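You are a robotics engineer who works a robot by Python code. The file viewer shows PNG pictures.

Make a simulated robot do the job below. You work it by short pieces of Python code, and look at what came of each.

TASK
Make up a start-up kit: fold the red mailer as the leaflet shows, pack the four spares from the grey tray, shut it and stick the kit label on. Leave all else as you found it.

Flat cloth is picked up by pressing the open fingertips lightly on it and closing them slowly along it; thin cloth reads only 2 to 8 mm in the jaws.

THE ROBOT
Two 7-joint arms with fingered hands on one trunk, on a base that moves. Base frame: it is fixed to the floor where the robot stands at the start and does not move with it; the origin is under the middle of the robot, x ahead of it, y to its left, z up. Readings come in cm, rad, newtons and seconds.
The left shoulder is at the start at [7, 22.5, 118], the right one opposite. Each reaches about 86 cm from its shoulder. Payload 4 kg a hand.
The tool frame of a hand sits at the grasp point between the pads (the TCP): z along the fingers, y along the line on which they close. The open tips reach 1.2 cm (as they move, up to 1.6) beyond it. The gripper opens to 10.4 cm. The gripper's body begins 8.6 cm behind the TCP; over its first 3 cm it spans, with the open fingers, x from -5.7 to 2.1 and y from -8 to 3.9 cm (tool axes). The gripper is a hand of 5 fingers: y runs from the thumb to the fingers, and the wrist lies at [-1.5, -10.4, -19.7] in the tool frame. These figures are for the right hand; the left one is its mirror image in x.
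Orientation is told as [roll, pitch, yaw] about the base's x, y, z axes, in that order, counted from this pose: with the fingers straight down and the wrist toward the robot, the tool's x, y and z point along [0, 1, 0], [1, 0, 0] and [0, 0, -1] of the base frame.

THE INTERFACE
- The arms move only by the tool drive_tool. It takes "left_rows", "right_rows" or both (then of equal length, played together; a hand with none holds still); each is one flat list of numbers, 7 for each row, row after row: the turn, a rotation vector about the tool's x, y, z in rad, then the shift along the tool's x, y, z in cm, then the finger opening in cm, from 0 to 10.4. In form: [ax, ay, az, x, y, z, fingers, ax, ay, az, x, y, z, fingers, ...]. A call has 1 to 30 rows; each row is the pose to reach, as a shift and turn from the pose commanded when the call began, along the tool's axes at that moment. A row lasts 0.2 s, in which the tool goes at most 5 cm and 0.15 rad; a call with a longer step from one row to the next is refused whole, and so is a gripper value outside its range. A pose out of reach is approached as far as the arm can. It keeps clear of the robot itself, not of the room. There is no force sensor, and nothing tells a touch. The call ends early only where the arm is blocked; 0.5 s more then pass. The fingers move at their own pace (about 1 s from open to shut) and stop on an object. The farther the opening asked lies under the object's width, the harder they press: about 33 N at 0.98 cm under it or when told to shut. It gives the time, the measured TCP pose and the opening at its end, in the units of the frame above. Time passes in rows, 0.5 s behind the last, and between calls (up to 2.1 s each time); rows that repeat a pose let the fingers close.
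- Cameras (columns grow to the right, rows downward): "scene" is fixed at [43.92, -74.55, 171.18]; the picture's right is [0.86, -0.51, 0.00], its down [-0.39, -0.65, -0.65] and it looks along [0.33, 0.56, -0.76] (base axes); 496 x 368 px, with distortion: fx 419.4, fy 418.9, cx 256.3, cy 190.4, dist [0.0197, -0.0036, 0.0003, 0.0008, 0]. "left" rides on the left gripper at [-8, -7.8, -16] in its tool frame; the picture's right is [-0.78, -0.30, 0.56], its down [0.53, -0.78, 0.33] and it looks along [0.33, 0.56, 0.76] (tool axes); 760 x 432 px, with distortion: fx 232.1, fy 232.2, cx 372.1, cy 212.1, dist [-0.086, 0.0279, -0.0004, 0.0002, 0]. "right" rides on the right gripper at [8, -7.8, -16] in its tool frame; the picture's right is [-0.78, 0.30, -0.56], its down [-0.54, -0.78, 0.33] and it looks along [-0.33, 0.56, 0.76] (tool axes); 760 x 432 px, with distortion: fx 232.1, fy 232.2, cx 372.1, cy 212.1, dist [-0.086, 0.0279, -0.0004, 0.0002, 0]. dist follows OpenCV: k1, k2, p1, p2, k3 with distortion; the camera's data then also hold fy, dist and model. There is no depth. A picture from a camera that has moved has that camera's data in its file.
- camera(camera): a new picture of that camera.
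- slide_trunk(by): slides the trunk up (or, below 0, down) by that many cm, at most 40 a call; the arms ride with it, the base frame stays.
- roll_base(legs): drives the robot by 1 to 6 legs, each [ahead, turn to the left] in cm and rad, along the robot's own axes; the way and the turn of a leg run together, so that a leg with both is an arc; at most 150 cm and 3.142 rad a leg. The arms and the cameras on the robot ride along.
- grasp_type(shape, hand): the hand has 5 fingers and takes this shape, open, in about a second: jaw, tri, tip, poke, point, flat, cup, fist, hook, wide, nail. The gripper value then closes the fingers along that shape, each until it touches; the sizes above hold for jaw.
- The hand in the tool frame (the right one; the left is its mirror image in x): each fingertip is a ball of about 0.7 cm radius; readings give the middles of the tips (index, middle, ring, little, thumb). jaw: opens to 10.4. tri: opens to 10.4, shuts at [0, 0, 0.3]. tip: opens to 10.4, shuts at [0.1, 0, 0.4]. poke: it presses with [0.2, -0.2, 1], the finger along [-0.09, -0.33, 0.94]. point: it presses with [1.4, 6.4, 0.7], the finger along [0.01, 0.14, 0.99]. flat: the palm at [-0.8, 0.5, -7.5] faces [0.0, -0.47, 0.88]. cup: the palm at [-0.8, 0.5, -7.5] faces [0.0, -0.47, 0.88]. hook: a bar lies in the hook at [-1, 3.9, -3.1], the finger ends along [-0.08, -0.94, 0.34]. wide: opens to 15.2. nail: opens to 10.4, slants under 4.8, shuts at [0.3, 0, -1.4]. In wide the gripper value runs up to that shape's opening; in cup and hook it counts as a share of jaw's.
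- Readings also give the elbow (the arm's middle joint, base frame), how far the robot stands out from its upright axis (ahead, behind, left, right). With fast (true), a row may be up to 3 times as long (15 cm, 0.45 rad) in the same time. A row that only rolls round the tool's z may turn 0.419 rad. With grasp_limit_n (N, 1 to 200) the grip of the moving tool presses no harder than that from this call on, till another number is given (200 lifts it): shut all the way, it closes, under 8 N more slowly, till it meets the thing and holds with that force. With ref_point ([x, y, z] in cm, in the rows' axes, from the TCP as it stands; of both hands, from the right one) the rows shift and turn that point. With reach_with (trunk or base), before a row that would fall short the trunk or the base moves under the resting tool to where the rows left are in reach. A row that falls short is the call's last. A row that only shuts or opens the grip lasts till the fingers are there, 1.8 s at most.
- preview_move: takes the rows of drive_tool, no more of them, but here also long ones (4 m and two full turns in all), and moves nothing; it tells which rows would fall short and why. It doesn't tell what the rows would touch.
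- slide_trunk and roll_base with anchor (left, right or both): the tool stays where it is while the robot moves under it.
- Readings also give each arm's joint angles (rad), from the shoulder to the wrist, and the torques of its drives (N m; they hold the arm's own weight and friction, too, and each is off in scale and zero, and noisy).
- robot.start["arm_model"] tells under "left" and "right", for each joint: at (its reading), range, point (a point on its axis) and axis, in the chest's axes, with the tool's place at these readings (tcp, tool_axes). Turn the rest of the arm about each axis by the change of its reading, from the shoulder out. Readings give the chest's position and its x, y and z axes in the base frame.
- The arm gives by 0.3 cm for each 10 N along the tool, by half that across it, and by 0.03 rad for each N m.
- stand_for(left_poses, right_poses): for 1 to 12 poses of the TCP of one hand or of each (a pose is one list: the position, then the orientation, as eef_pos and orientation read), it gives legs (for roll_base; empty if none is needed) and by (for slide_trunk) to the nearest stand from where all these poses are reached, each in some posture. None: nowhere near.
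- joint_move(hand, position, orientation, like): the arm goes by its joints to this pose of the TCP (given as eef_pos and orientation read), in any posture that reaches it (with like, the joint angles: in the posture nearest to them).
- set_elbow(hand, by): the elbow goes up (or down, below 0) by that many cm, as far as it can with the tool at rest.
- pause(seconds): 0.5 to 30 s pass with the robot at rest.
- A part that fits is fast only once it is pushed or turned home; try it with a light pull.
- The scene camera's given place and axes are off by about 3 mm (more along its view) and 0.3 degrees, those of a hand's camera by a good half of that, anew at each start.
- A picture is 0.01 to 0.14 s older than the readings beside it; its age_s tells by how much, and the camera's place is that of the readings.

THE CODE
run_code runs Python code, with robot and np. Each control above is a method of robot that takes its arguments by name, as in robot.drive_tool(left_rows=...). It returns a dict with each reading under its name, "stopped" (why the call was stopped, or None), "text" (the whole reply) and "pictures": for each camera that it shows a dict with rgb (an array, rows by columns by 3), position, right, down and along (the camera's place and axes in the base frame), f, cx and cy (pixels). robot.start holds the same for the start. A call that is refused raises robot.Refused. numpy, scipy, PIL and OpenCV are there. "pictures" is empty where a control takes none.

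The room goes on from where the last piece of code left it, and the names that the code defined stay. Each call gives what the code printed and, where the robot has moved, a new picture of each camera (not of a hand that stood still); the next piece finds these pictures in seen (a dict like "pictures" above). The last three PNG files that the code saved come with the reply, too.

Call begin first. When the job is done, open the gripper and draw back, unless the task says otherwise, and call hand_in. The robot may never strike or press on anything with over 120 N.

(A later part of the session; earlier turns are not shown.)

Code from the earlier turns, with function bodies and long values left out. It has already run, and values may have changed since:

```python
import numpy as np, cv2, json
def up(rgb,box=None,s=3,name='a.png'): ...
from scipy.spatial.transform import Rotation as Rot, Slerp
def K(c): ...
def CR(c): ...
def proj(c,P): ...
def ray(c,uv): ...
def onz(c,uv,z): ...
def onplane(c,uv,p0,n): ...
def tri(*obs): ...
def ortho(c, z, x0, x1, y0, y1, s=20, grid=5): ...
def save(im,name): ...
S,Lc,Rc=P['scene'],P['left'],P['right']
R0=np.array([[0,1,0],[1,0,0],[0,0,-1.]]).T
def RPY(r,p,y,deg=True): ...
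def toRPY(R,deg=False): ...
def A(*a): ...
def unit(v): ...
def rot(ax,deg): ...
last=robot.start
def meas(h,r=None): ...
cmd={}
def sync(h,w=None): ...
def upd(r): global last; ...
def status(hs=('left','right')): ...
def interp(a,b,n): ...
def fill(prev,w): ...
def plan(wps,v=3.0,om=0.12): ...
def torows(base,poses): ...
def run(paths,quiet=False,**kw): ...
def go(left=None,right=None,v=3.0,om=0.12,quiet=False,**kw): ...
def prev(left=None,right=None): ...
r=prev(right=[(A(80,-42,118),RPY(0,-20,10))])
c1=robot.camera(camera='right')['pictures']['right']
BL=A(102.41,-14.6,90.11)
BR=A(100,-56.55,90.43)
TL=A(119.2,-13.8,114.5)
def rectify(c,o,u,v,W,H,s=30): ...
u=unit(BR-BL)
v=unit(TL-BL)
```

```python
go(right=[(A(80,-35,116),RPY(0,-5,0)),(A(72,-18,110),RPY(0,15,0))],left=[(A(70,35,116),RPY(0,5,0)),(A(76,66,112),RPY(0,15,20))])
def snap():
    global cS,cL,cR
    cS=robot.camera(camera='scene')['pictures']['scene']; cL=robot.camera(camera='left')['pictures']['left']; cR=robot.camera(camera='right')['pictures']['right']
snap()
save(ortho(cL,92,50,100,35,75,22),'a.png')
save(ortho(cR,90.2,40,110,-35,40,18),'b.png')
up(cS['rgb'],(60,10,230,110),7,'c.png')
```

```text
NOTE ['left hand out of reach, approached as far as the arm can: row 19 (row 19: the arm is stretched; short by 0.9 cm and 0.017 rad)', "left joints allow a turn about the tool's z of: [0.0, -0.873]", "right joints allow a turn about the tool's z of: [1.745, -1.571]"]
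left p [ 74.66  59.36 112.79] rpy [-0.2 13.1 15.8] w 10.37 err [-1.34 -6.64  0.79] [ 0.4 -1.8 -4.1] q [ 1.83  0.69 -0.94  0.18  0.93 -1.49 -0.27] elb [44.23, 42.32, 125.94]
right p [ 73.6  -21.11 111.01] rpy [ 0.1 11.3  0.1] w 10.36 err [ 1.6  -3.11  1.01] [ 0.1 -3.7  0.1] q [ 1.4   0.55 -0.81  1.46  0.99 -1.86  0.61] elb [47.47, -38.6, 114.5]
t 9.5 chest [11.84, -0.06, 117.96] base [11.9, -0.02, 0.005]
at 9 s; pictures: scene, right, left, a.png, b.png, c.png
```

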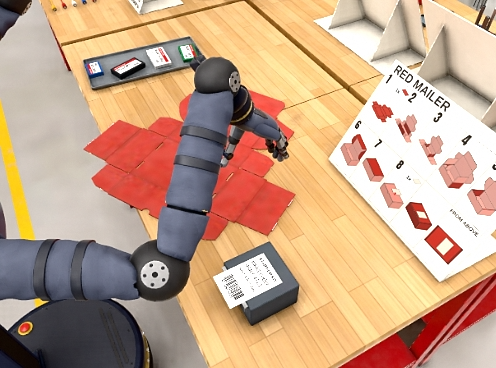

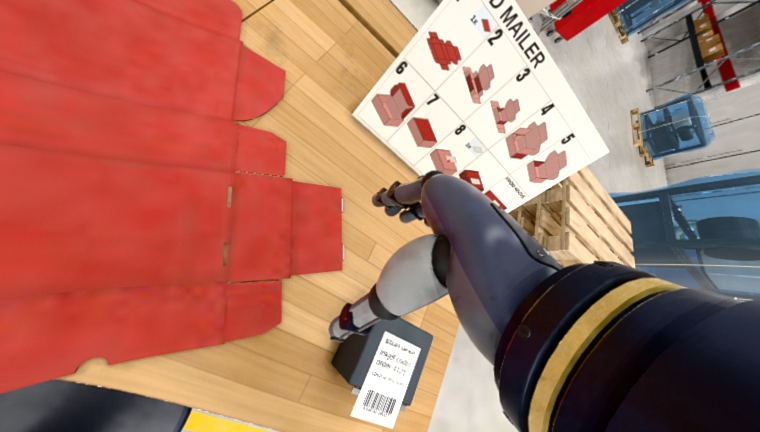

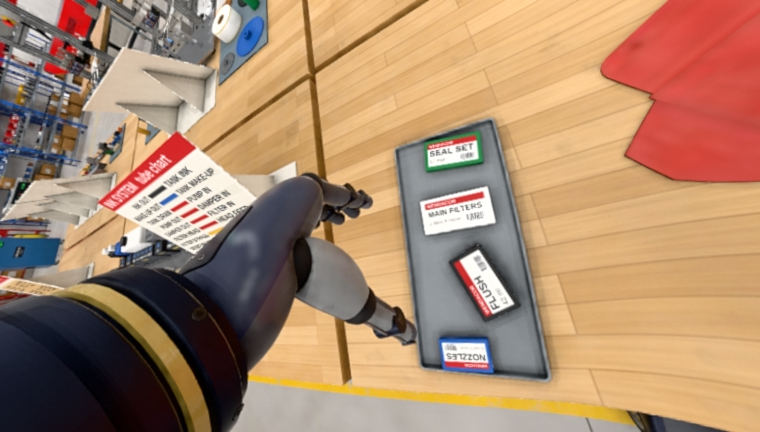

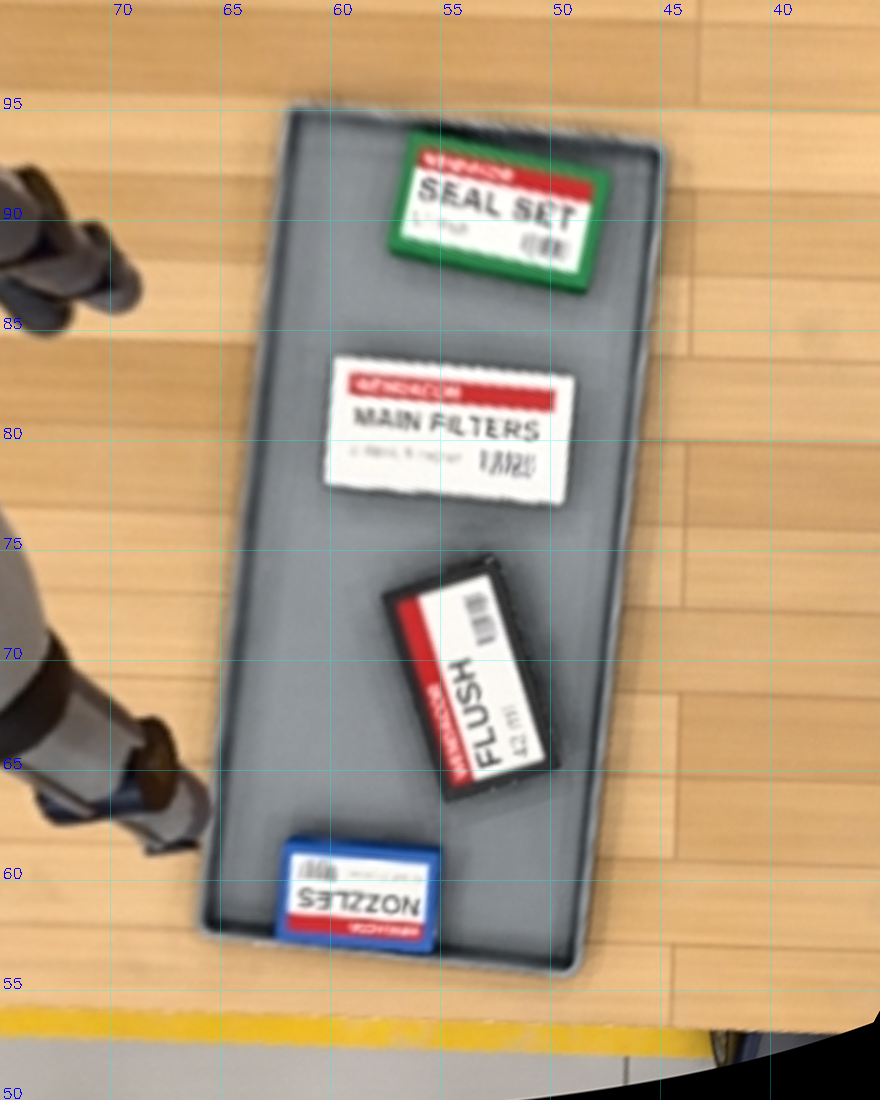

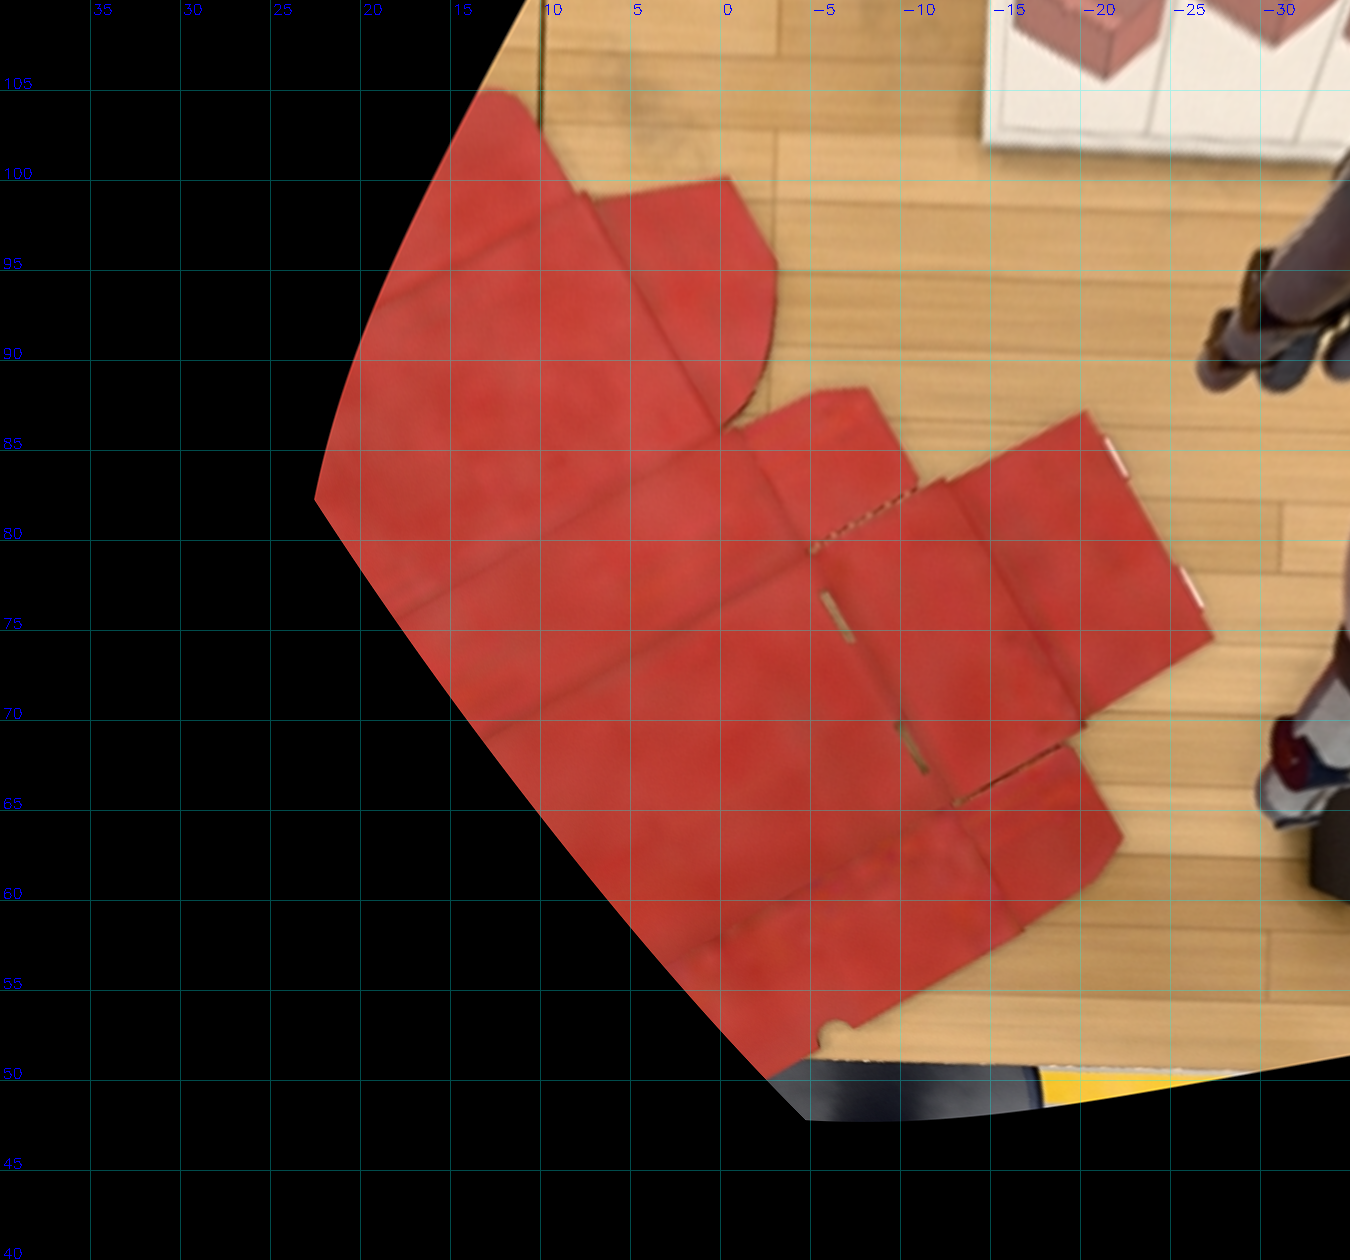

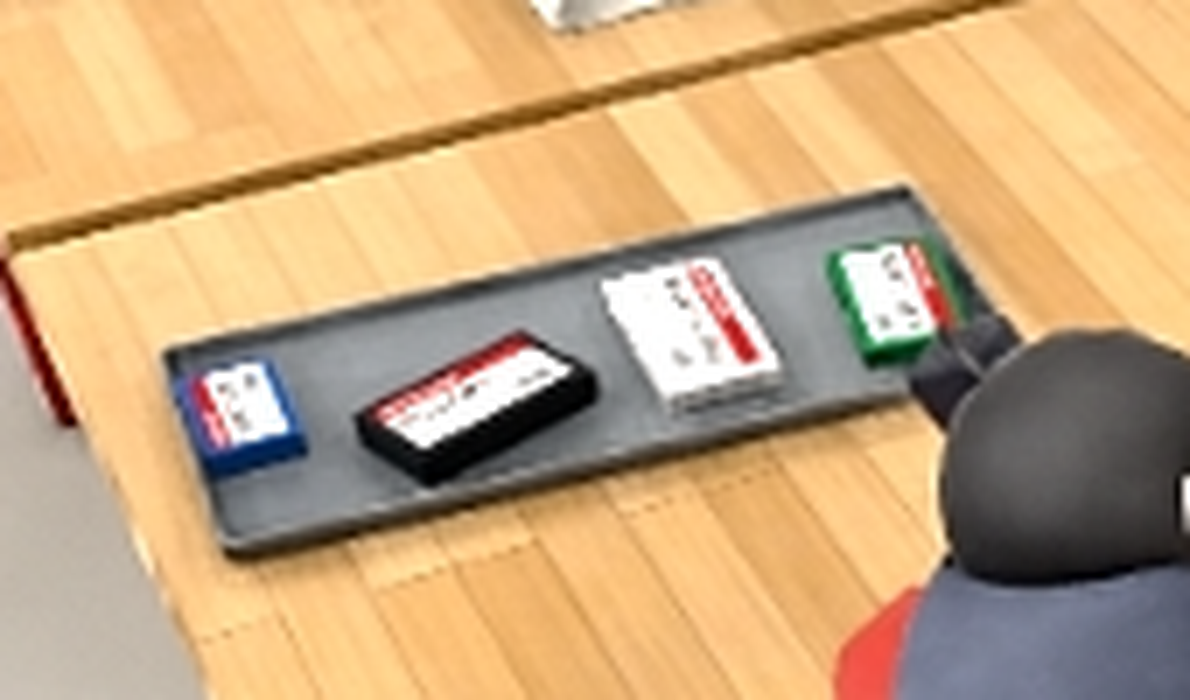

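```python
trayL=cL; trayS=cS; blankR=cR
def run(paths,quiet=False,**kw):
    hs=list(paths); n=len(paths[hs[0]]); i=0; nch=int(np.ceil(n/30)); sz=int(np.ceil(n/nch))
    while i<n:
        ch={h:paths[h][i:i+sz] for h in hs}
        r=upd(robot.drive_tool(**{h+'_rows':torows(cmd[h],ch[h]) for h in hs},**kw))
        for h in hs: cmd[h]=list(ch[h][-1])
        t=r['text'].split('\n')
        extra=[l for l in t if l.strip() and not any(l.startswith(k) for k in ('time','left_','right_','trunk travel','robot x','stands out','chest ','left joints allow','right joints allow'))]
        if extra: print('NOTE',extra)
        if r['stopped'] or any(('out of reach' in l or 'short' in l) for l in extra):
            print('STOPPED',r['stopped'],'chunk from',i,'of',n); status(hs)
            for h in hs: sync(h)
            raise RuntimeError('stopped')
        i+=sz
    if not quiet: status(hs)
    return r
sync('left'); sync('right')
AM=robot.start['arm_model']
def fk(h,q,allpts=False):
    m=AM[h]; R=np.eye(3); t=np.zeros(3); pts=[]; axs=[]
    for i in range(7):
        p=np.array(m['point'][i]); a=unit(m['axis'][i])
        pts.append(R@p+t); axs.append(R@a)
        Ri=Rot.from_rotvec(a*(q[i]-m['at'][i])).as_matrix()
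        t=t+R@(p-Ri@p); R=R@Ri
    P_=R@np.array(m['tcp'])+t; Rt=R@np.array(m['tool_axes']).T
    return (P_,Rt,np.array(pts),np.array(axs)) if allpts else (P_,Rt)
def chest(r=None):
    r=r or last
    return np.array(r['chest position']),np.array(r['chest axes']).T
def ik(h,p,R,q0,ch=None,iters=60):
    cp,cr=ch or chest(); p=cr.T@(p-cp); R=cr.T@R
    lo,hi=np.array(AM[h]['range']).T; q=np.array(q0,float)
    for it in range(iters):
        P_,Rt,pts,axs=fk(h,q,True)
        e=np.r_[(p-P_)/20,Rot.from_matrix(R@Rt.T).as_rotvec()]
        if np.linalg.norm(e)<1e-3: break
        J=np.r_[np.cross(axs,P_-pts).T/20,axs.T]
        e2=e*min(1,0.4/np.linalg.norm(e))
        w=np.ones(7)
        for _ in range(3):
            Jw=J*w; dq=w*(Jw.T@np.linalg.solve(Jw@Jw.T+1e-3*np.eye(6),e2))
            bad=((q+dq>hi)|(q+dq<lo))&(w>0.01)
            if not bad.any(): break
            w[bad]=0.01
        q=np.clip(q+dq,lo,hi)
    return q,np.linalg.norm(e[:3])*20,np.linalg.norm(e[3:]),(cr@pts.T).T+cp
for h in ('left','right'):
    p,R=fk(h,last[h+'_joint angles']); cp,cr=chest(); print(cr@p+cp,meas(h)[0])
go(left=[(A(70,35,116),RPY(0,0,0)),(A(68,12,112),RPY(0,0,0))],right=[(A(72,-22,112),RPY(0,0,0)),(A(68,-16,112),RPY(0,0,20))])
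```

```text
[ 74.53834386  59.42006414 112.80956084] [ 74.66  59.36 112.79]
[ 73.53061192 -21.11216768 111.04367472] [ 73.6  -21.11 111.01]
left p [ 68.08  12.02 112.  ] rpy [-0.  -0.2  0.2] w 10.37 err [0.08 0.02 0.  ] [ 0.  -0.2  0.2] q [ 1.5   0.57 -1.04  1.84  1.01 -1.79  1.04] elb [47.44, 39.07, 116.92]
right p [ 67.97 -15.92 112.16] rpy [-0.1  0.1 19.9] w 10.36 err [-0.03  0.08  0.16] [-0.1  0.1 -0.1] q [ 1.34  0.67 -0.8   1.83  1.12 -1.7   0.57] elb [45.13, -41.8, 113.4]
t 13.8 chest [11.84, 0.04, 118.14] base [11.9, -0.02, 0.005]
at 14 s; pictures: scene, right, left
```

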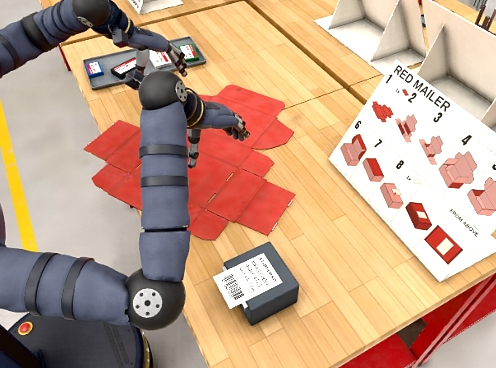

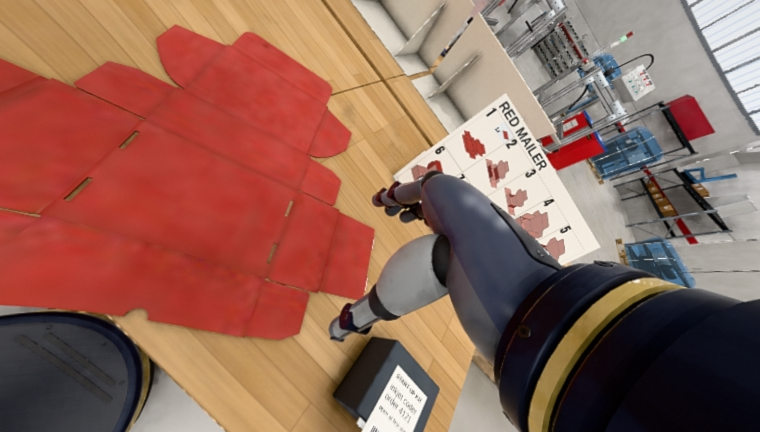

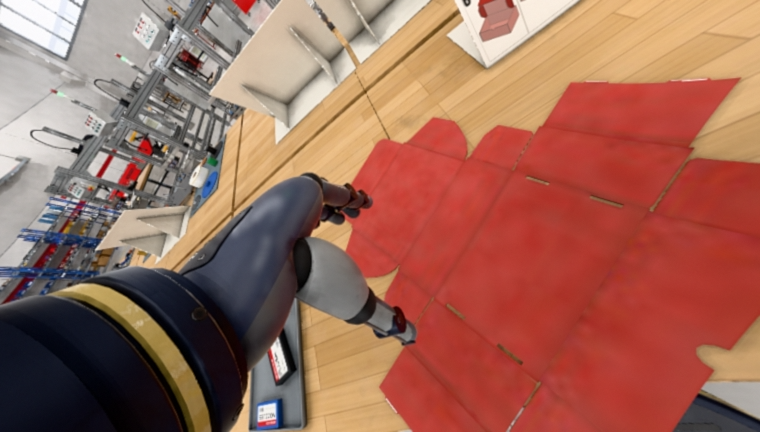

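```python
def campose(h,p,R):
    c=dict(robot.start['pictures'][h]); p0,R0_=meas(h,robot.start)
    M=CR(c)@R0_; o=R0_.T@(np.array(c['position'])-p0)
    ax=M@R.T; c.update(position=p+R@o,right=ax[0],down=ax[1],along=ax[2]); return c
pR,RR=A(76,-14,103),RPY(0,-30,60)
c=campose('right',pR,RR); print(c['position'],proj(c,[[74,8,104],[64,8,123],[80,8,104],[68,8,104]]))
prev(left=[(A(74,8,104),RPY(0,0,0))],right=[(pR,RR)])
```

```text
[ 61.65731697 -22.67420382 112.97243359] [[ 296.92199751  114.42279051]
 [ 302.28820312 -209.32340023]
 [ 332.06178969  134.12448002]
 [ 251.73679009   89.31385029]]
every row is in reach
left fingertips at the last pose, as now bent (base frame): [[79.8, 7.5, 103.7], [79.9, 9.2, 103.6], [80.0, 10.9, 104.0], [79.7, 12.4, 105.9], [68.1, 8.1, 103.8]]
right fingertips at the last pose, as now bent (base frame): [[78.1, -9.2, 105.7], [79.6, -9.9, 105.6], [81.0, -10.9, 106.0], [81.7, -12.7, 107.5], [73.5, -18.3, 99.9]]
at 14 s; pictures: scene
```

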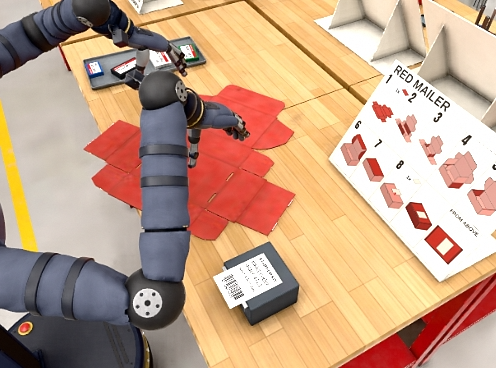

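```python
pR,RR=A(76,-20,111),RPY(0,-60,55)
c=campose('right',pR,RR); print(c['position'],proj(c,[[74,8,104],[64,8,123],[80,8,104],[68,8,104]]))
r=prev(left=[(A(72,8,102),RPY(0,0,0))],right=[(pR,RR)])
if 'every row' in r['text']:
    go(left=[(A(72,8,102),RPY(0,0,0))],right=[(pR,RR)])
    snap()
    save(rectify(cR,A(50,8,92),A(1,0,0),A(0,0,1),40,36,25),'a.png')
```

```text
[ 59.22425484 -29.86417787 112.29466964] [[202.84665627 197.92990271]
 [214.76468655  34.51990167]
 [238.38222454 213.23018777]
 [156.44815494 177.98000554]]
every row is in reach
left fingertips at the last pose, as now bent (base frame): [[77.8, 7.5, 101.7], [77.9, 9.2, 101.6], [78.0, 10.9, 102.0], [77.7, 12.4, 103.9], [66.1, 8.1, 101.8]]
right fingertips at the last pose, as now bent (base frame): [[77.3, -17.0, 115.9], [78.8, -17.9, 116.0], [80.0, -19.1, 116.2], [80.2, -21.4, 116.9], [74.4, -22.2, 105.9]]
left p [ 71.98   7.93 101.97] rpy [-0.  -0.2  0.1] w 10.37 err [-0.02 -0.07 -0.03] [ 0.  -0.2  0.1] q [ 1.34  0.47 -1.16  1.72  0.81 -1.61  1.06] elb [48.36, 35.99, 112.21]
right p [ 76.03 -19.78 110.93] rpy [ -0.2 -60.1  55.1] w 10.36 err [ 0.03  0.22 -0.07] [ 0.  -0.2 -0.1] q [ 0.65  0.64 -0.19  1.54  1.99 -0.85 -1.  ] elb [36.64, -41.97, 97.97]
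t 16.3 chest [11.85, -0.01, 118.14] base [11.9, -0.02, 0.005]
at 16 s; pictures: scene, right, left, a.png
```

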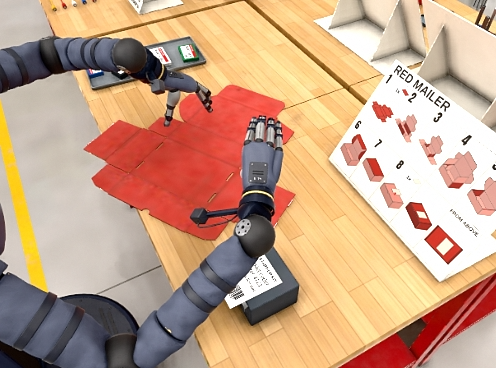

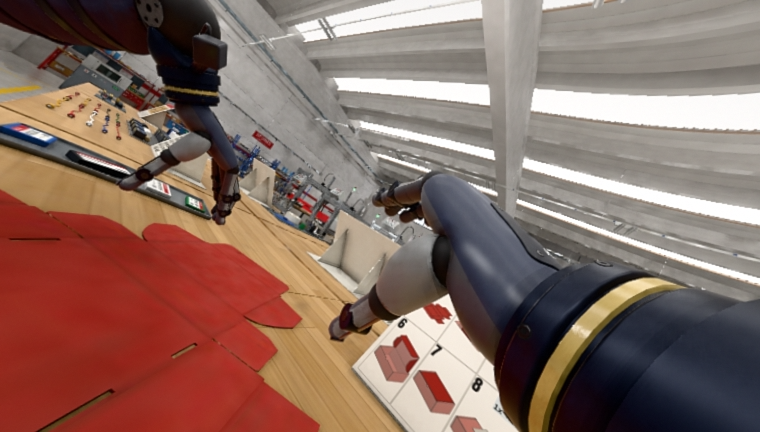

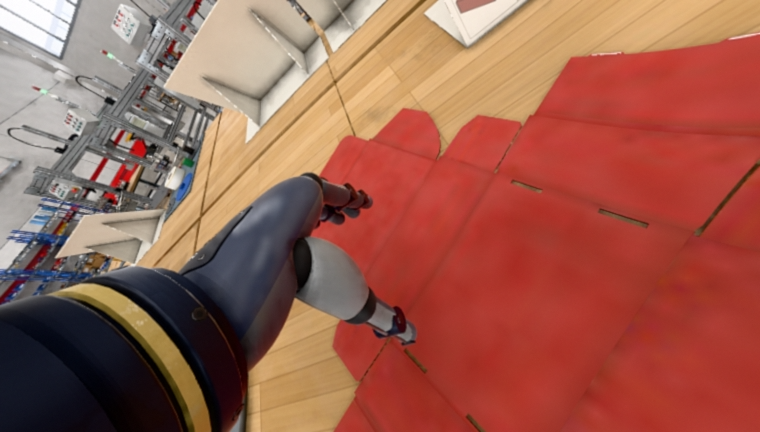

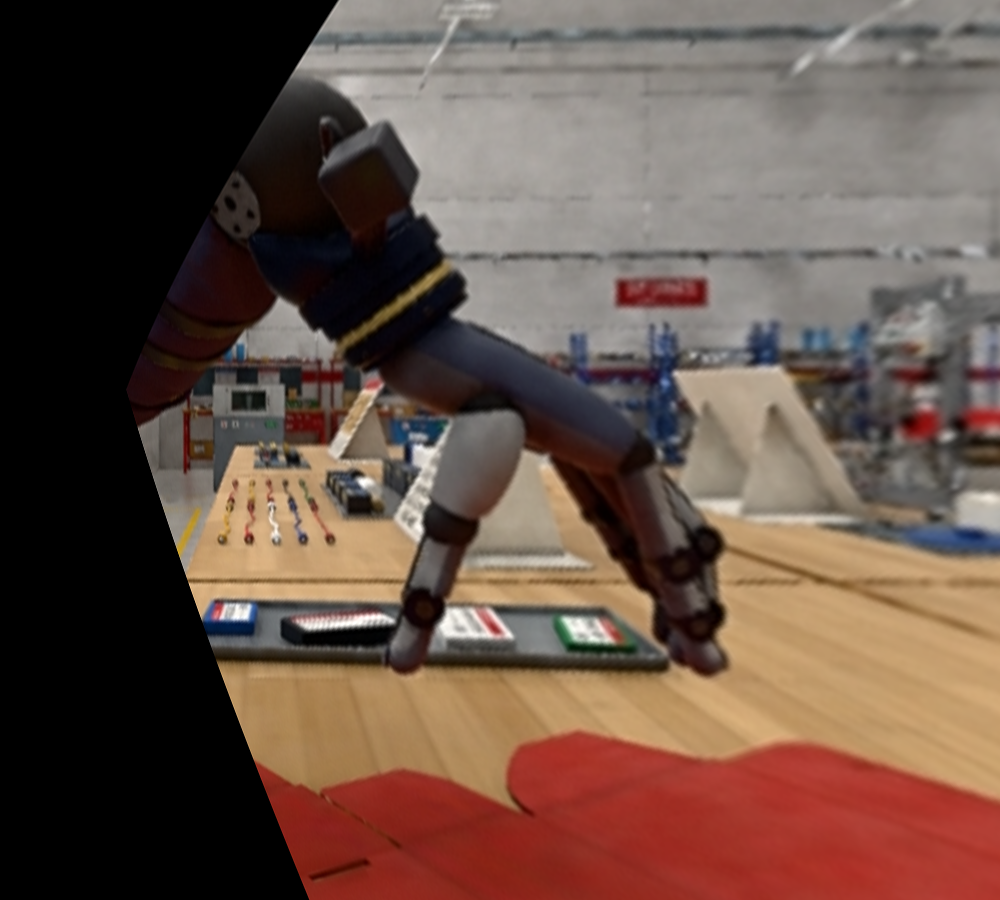

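```python
def shape(h,s):
    r=upd(robot.grasp_type(shape=s,hand=h)); cmd[h][2]=min(10.4 if s!='wide' else 15.2,max(r[h+'_width'],0)); return r
def grip(h,w,n=1,**kw):
    c=cmd[h]; return run({h:[[c[0],c[1],w]]*n},quiet=True,**kw)
tiles=[]; TIPS={}
def tile(lbl):
    c=robot.camera(camera='right')['pictures']['right']
    im=rectify(c,A(60,8,98),A(1,0,0),A(0,0,1),26,20,15).copy()
    for k in range(0,26,2): cv2.line(im,(k*15,295),(k*15,300),(255,255,0),1)
    cv2.drawMarker(im,(12*15,16*15),(0,255,0),0,10)
    cv2.putText(im,lbl,(5,20),0,0.6,(255,255,0),2); tiles.append(im)
    TIPS[lbl]=np.array(last['left_fingertips']); print(lbl,last['left_width'],last['left_fingertips'])
for s,ws in [('jaw',[5,2,0]),('tip',[10.4,3,0]),('nail',[4,2,0]),('poke',[None]),('point',[None]),('flat',[None]),('hook',[None]),('wide',[None]),('fist',[None]),('cup',[None])]:
    if s!='jaw': shape('left',s)
    for w in ws:
        if w is not None: grip('left',w,2)
        tile(f'{s}{w if w is not None else ""}')
shape('left','jaw')
save(np.vstack([np.hstack(tiles[i*4:i*4+4]) for i in range(4)]),'a.png')
status()
```

```text
jaw5 5.03 [[-0.65, 3.14, 0.39], [1.2, 3.22, 0.29], [2.74, 3.35, -0.04], [4.16, 3.48, -1.24], [-0.03, -3.31, 0.24]]
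jaw2 1.82 [[-0.59, 1.72, 0.42], [1.05, 1.71, 0.53], [2.67, 1.8, 0.02], [4.32, 2.04, -1.2], [-0.04, -1.67, 0.23]]
jaw0 0.03 [[-0.72, 0.23, 0.24], [0.97, 0.15, 0.38], [2.73, 0.33, 0.16], [4.24, 0.61, -1.14], [-0.01, 0.38, -0.06]]
tip10.4 9.91 [[0.1, 5.79, 0.2], [0.85, -0.44, -4.71], [2.52, -0.77, -5.59], [3.65, -0.89, -6.09], [0.05, -5.98, 0.27]]
tip3 2.73 [[-0.17, 1.63, 0.32], [0.96, -0.35, -4.91], [2.48, -0.7, -5.7], [3.59, -0.85, -6.37], [-0.16, -1.81, 0.2]]
tip0 0.01 [[-0.2, 0.54, 0.46], [0.92, -0.38, -4.97], [2.51, -0.63, -5.84], [3.56, -0.81, -6.37], [0.13, -0.15, 0.27]]
nail4 4.02 [[-0.23, 2.69, -1.35], [0.88, -0.36, -4.77], [2.49, -0.79, -5.57], [3.67, -0.8, -6.24], [-0.1, -2.77, -1.49]]
nail2 1.96 [[-0.26, 1.68, -1.37], [0.88, -0.36, -4.77], [2.49, -0.79, -5.57], [3.55, -0.77, -6.17], [-0.15, -1.87, -1.45]]
nail0 0.0 [[-0.46, 0.37, -1.37], [0.98, -0.38, -5.03], [2.51, -0.68, -5.8], [3.6, -0.82, -6.41], [-0.19, -0.6, -1.43]]
poke 0.0 [[-0.1, 0.37, 0.4], [0.85, -0.27, -4.34], [2.52, -0.68, -5.3], [3.8, -0.83, -5.55], [-1.13, 0.09, -3.96]]
point 0.0 [[-1.42, 6.18, 0.17], [0.89, -0.76, -5.16], [2.54, -1.11, -5.73], [3.77, -0.99, -6.09], [-1.77, 3.41, -2.75]]
flat 0.0 [[-1.05, 9.22, -1.95], [0.94, 9.78, -1.12], [3.2, 8.89, -1.56], [5.81, 6.64, -2.79], [-4.19, 5.63, -4.62]]
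hook 3.97 [[-0.81, 3.46, -1.5], [0.95, 3.9, -0.9], [2.87, 3.67, -1.33], [4.82, 2.63, -2.93], [-4.9, 4.87, -4.18]]
wide 12.69 [[-0.65, 8.22, -1.38], [1.1, 7.86, -1.11], [2.68, 7.95, -1.43], [4.57, 7.38, -3.22], [-0.69, -7.76, -0.94]]
fist 0.01 [[-0.74, -0.42, -5.39], [1.02, -0.69, -5.48], [2.47, -1.01, -5.82], [3.75, -0.99, -6.12], [-3.2, 3.15, -2.21]]
cup 5.36 [[-1.89, 9.7, -2.56], [0.88, 10.69, -1.96], [3.73, 9.71, -2.27], [6.26, 6.89, -3.02], [-5.38, 3.9, -3.47]]
left p [ 72.03   7.96 101.93] rpy [-0.  -0.2  0.1] w 9.77 err [ 0.03 -0.04 -0.07] [ 0.  -0.2  0.1] q [ 1.34  0.47 -1.16  1.72  0.81 -1.61  1.06] elb [48.36, 35.99, 112.21]
right p [ 75.89 -19.85 110.9 ] rpy [ -0.3 -59.9  54.9] w 10.36 err [-0.11  0.15 -0.1 ] [-0.1 -0.1 -0.3] q [ 0.65  0.64 -0.19  1.54  1.99 -0.85 -1.  ] elb [36.64, -41.97, 97.97]
t 41.7 chest [11.9, -0.09, 118.11] base [11.9, -0.02, 0.005]
at 42 s; pictures: scene, left, a.png
```

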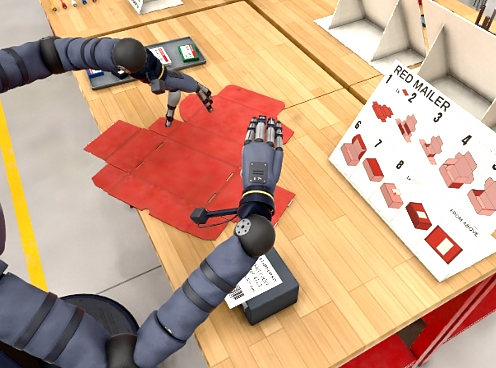

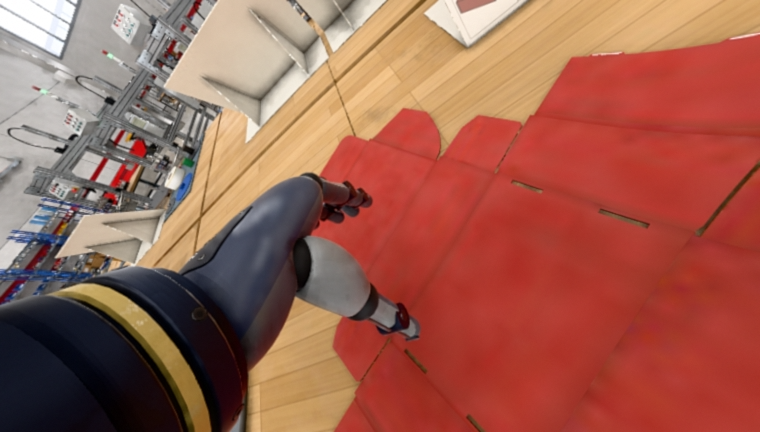

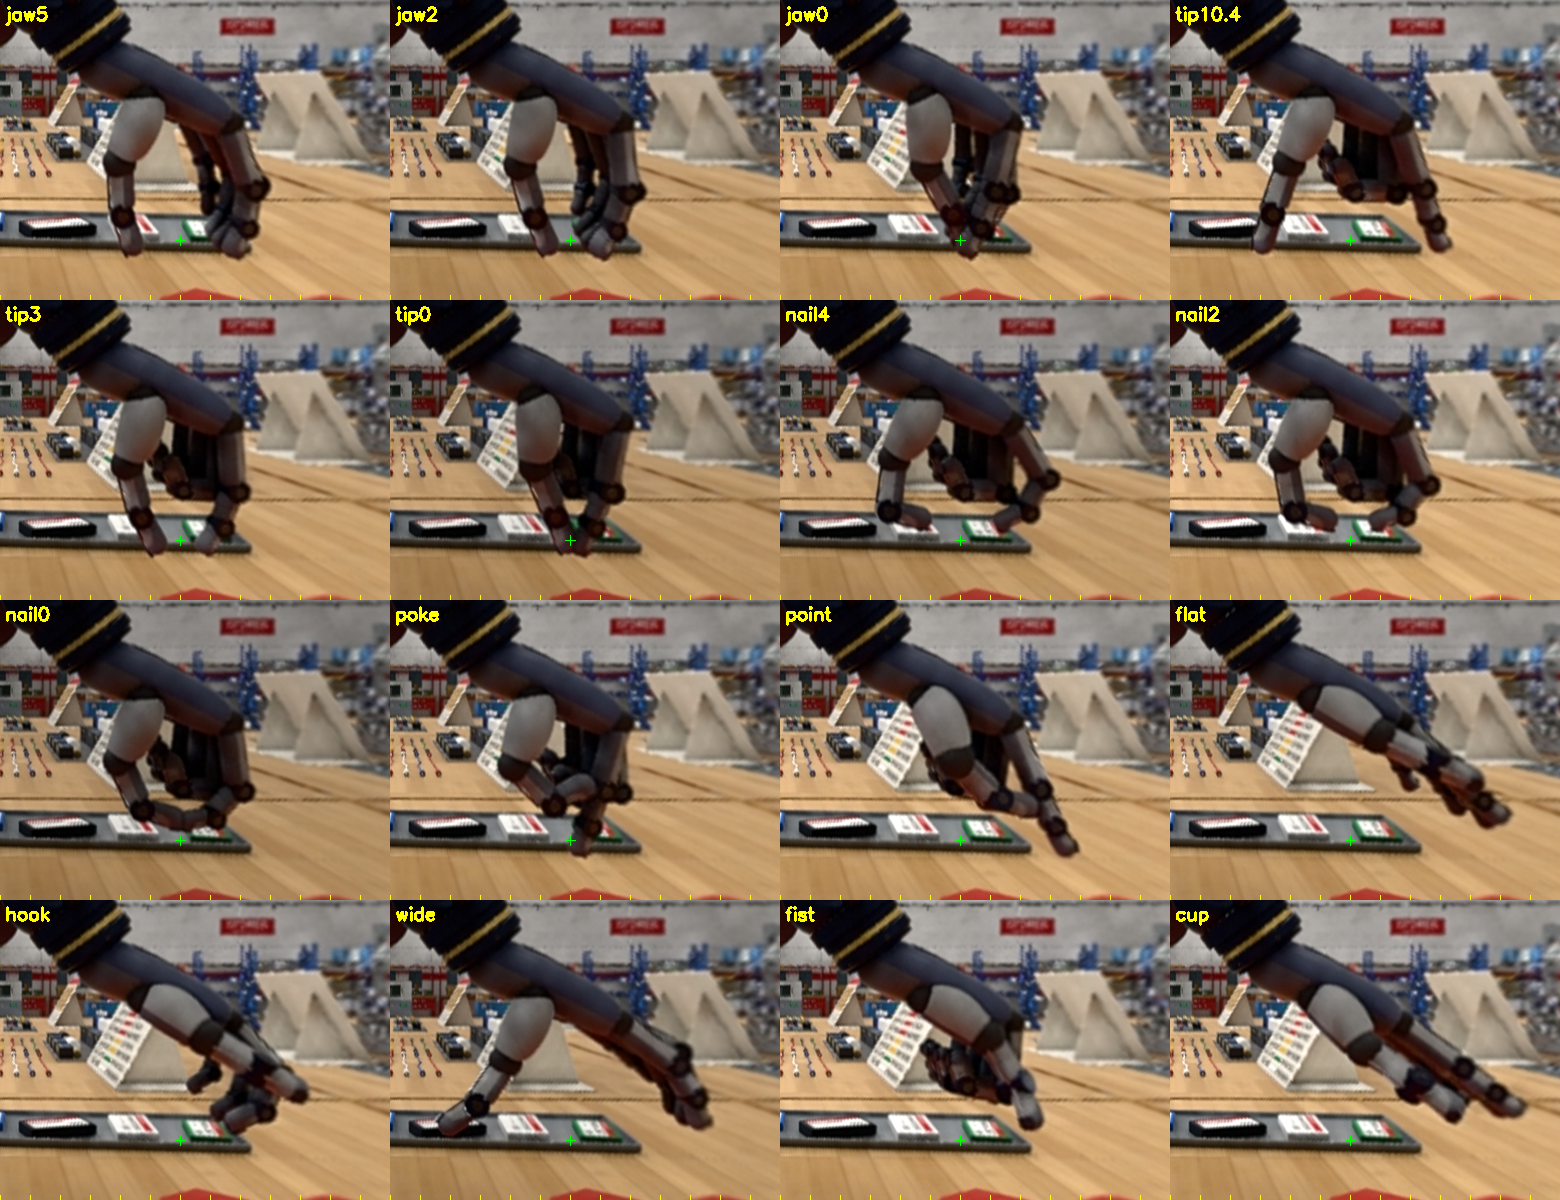

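```python
cmd['left'][2]=10.4
views=[]
snap(); views+= [cL]
go(left=[(A(72,14,106),RPY(0,5,0))],right=[(A(74,-22,116),RPY(0,-30,45)),(A(70,-14,108),RPY(0,5,30))],quiet=True)
snap(); views+=[cL,cR]
go(left=[(A(80,26,108),RPY(0,5,0))],right=[(A(66,-18,102),RPY(0,5,30))])
snap(); views+=[cL,cR]
BP=[66.3,1.6,29.8]; ZT=90.0
def bframe(bp=None):
    bp=bp or BP; return A(bp[0],bp[1],ZT),rot([0,0,1],bp[2])
def W(a,b,z=0,bp=None):
    o,R=bframe(bp); return o+R@A(a,b,z)
def Bc(p,bp=None):
    o,R=bframe(bp); return (np.array(p,float)-o)@R
def bortho(c,z,a0,a1,b0,b1,s=20,grid=5):
    xs=np.arange(a1,a0,-1/s); ys=np.arange(b1,b0,-1/s); X,Y=np.meshgrid(xs,ys,indexing='ij'); o,R=bframe()
    uv=proj(c,np.c_[X.ravel(),Y.ravel(),np.full(X.size,z)]@R.T+o).reshape(X.shape+(2,)).astype(np.float32)
    im=cv2.remap(c['rgb'],uv[...,0],uv[...,1],cv2.INTER_CUBIC)
    if grid:
        ov=im.copy()
        for x in np.arange(np.ceil(a0/grid)*grid,a1,grid):
            r=int(round((a1-x)*s)); cv2.line(ov,(0,r),(im.shape[1],r),(0,255,255),1)
            for I in (im,ov): cv2.putText(I,f'{x:g}',(2,r-2),0,0.5,(0,0,255),1)
        for y in np.arange(np.ceil(b0/grid)*grid,b1,grid):
            q=int(round((b1-y)*s)); cv2.line(ov,(q,0),(q,im.shape[0]),(0,255,255),1)
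            for I in (im,ov): cv2.putText(I,f'{y:g}',(q+2,14),0,0.5,(0,0,255),1)
        im=cv2.addWeighted(im,0.75,ov,0.25,0)
    return im
save(bortho(views[2],0.2,-20,42,-32,32,20),'a.png')
save(bortho(views[3],0.2,-20,42,-32,32,20),'b.png')
save(bortho(views[4],0.2,-20,20,-32,8,32),'c.png')
```

```text
left p [ 80.04  26.12 108.09] rpy [-0.1  5.  -0.1] w 9.49 err [0.04 0.12 0.09] [-0.1 -0.  -0.1] q [ 1.46  0.64 -1.02  1.28  1.04 -1.52  0.5 ] elb [46.01, 40.94, 115.83]
right p [ 66.14 -17.94 102.14] rpy [-0.2  4.6 29.7] w 10.36 err [0.14 0.06 0.14] [-0.  -0.4 -0.2] q [ 1.18  0.82 -0.91  1.9   1.19 -1.48  0.4 ] elb [41.15, -45.83, 110.12]
t 47.9 chest [11.91, -0.09, 118.09] base [11.9, -0.02, 0.005]
at 50 s; pictures: scene, right, left, a.png, b.png, c.png
```

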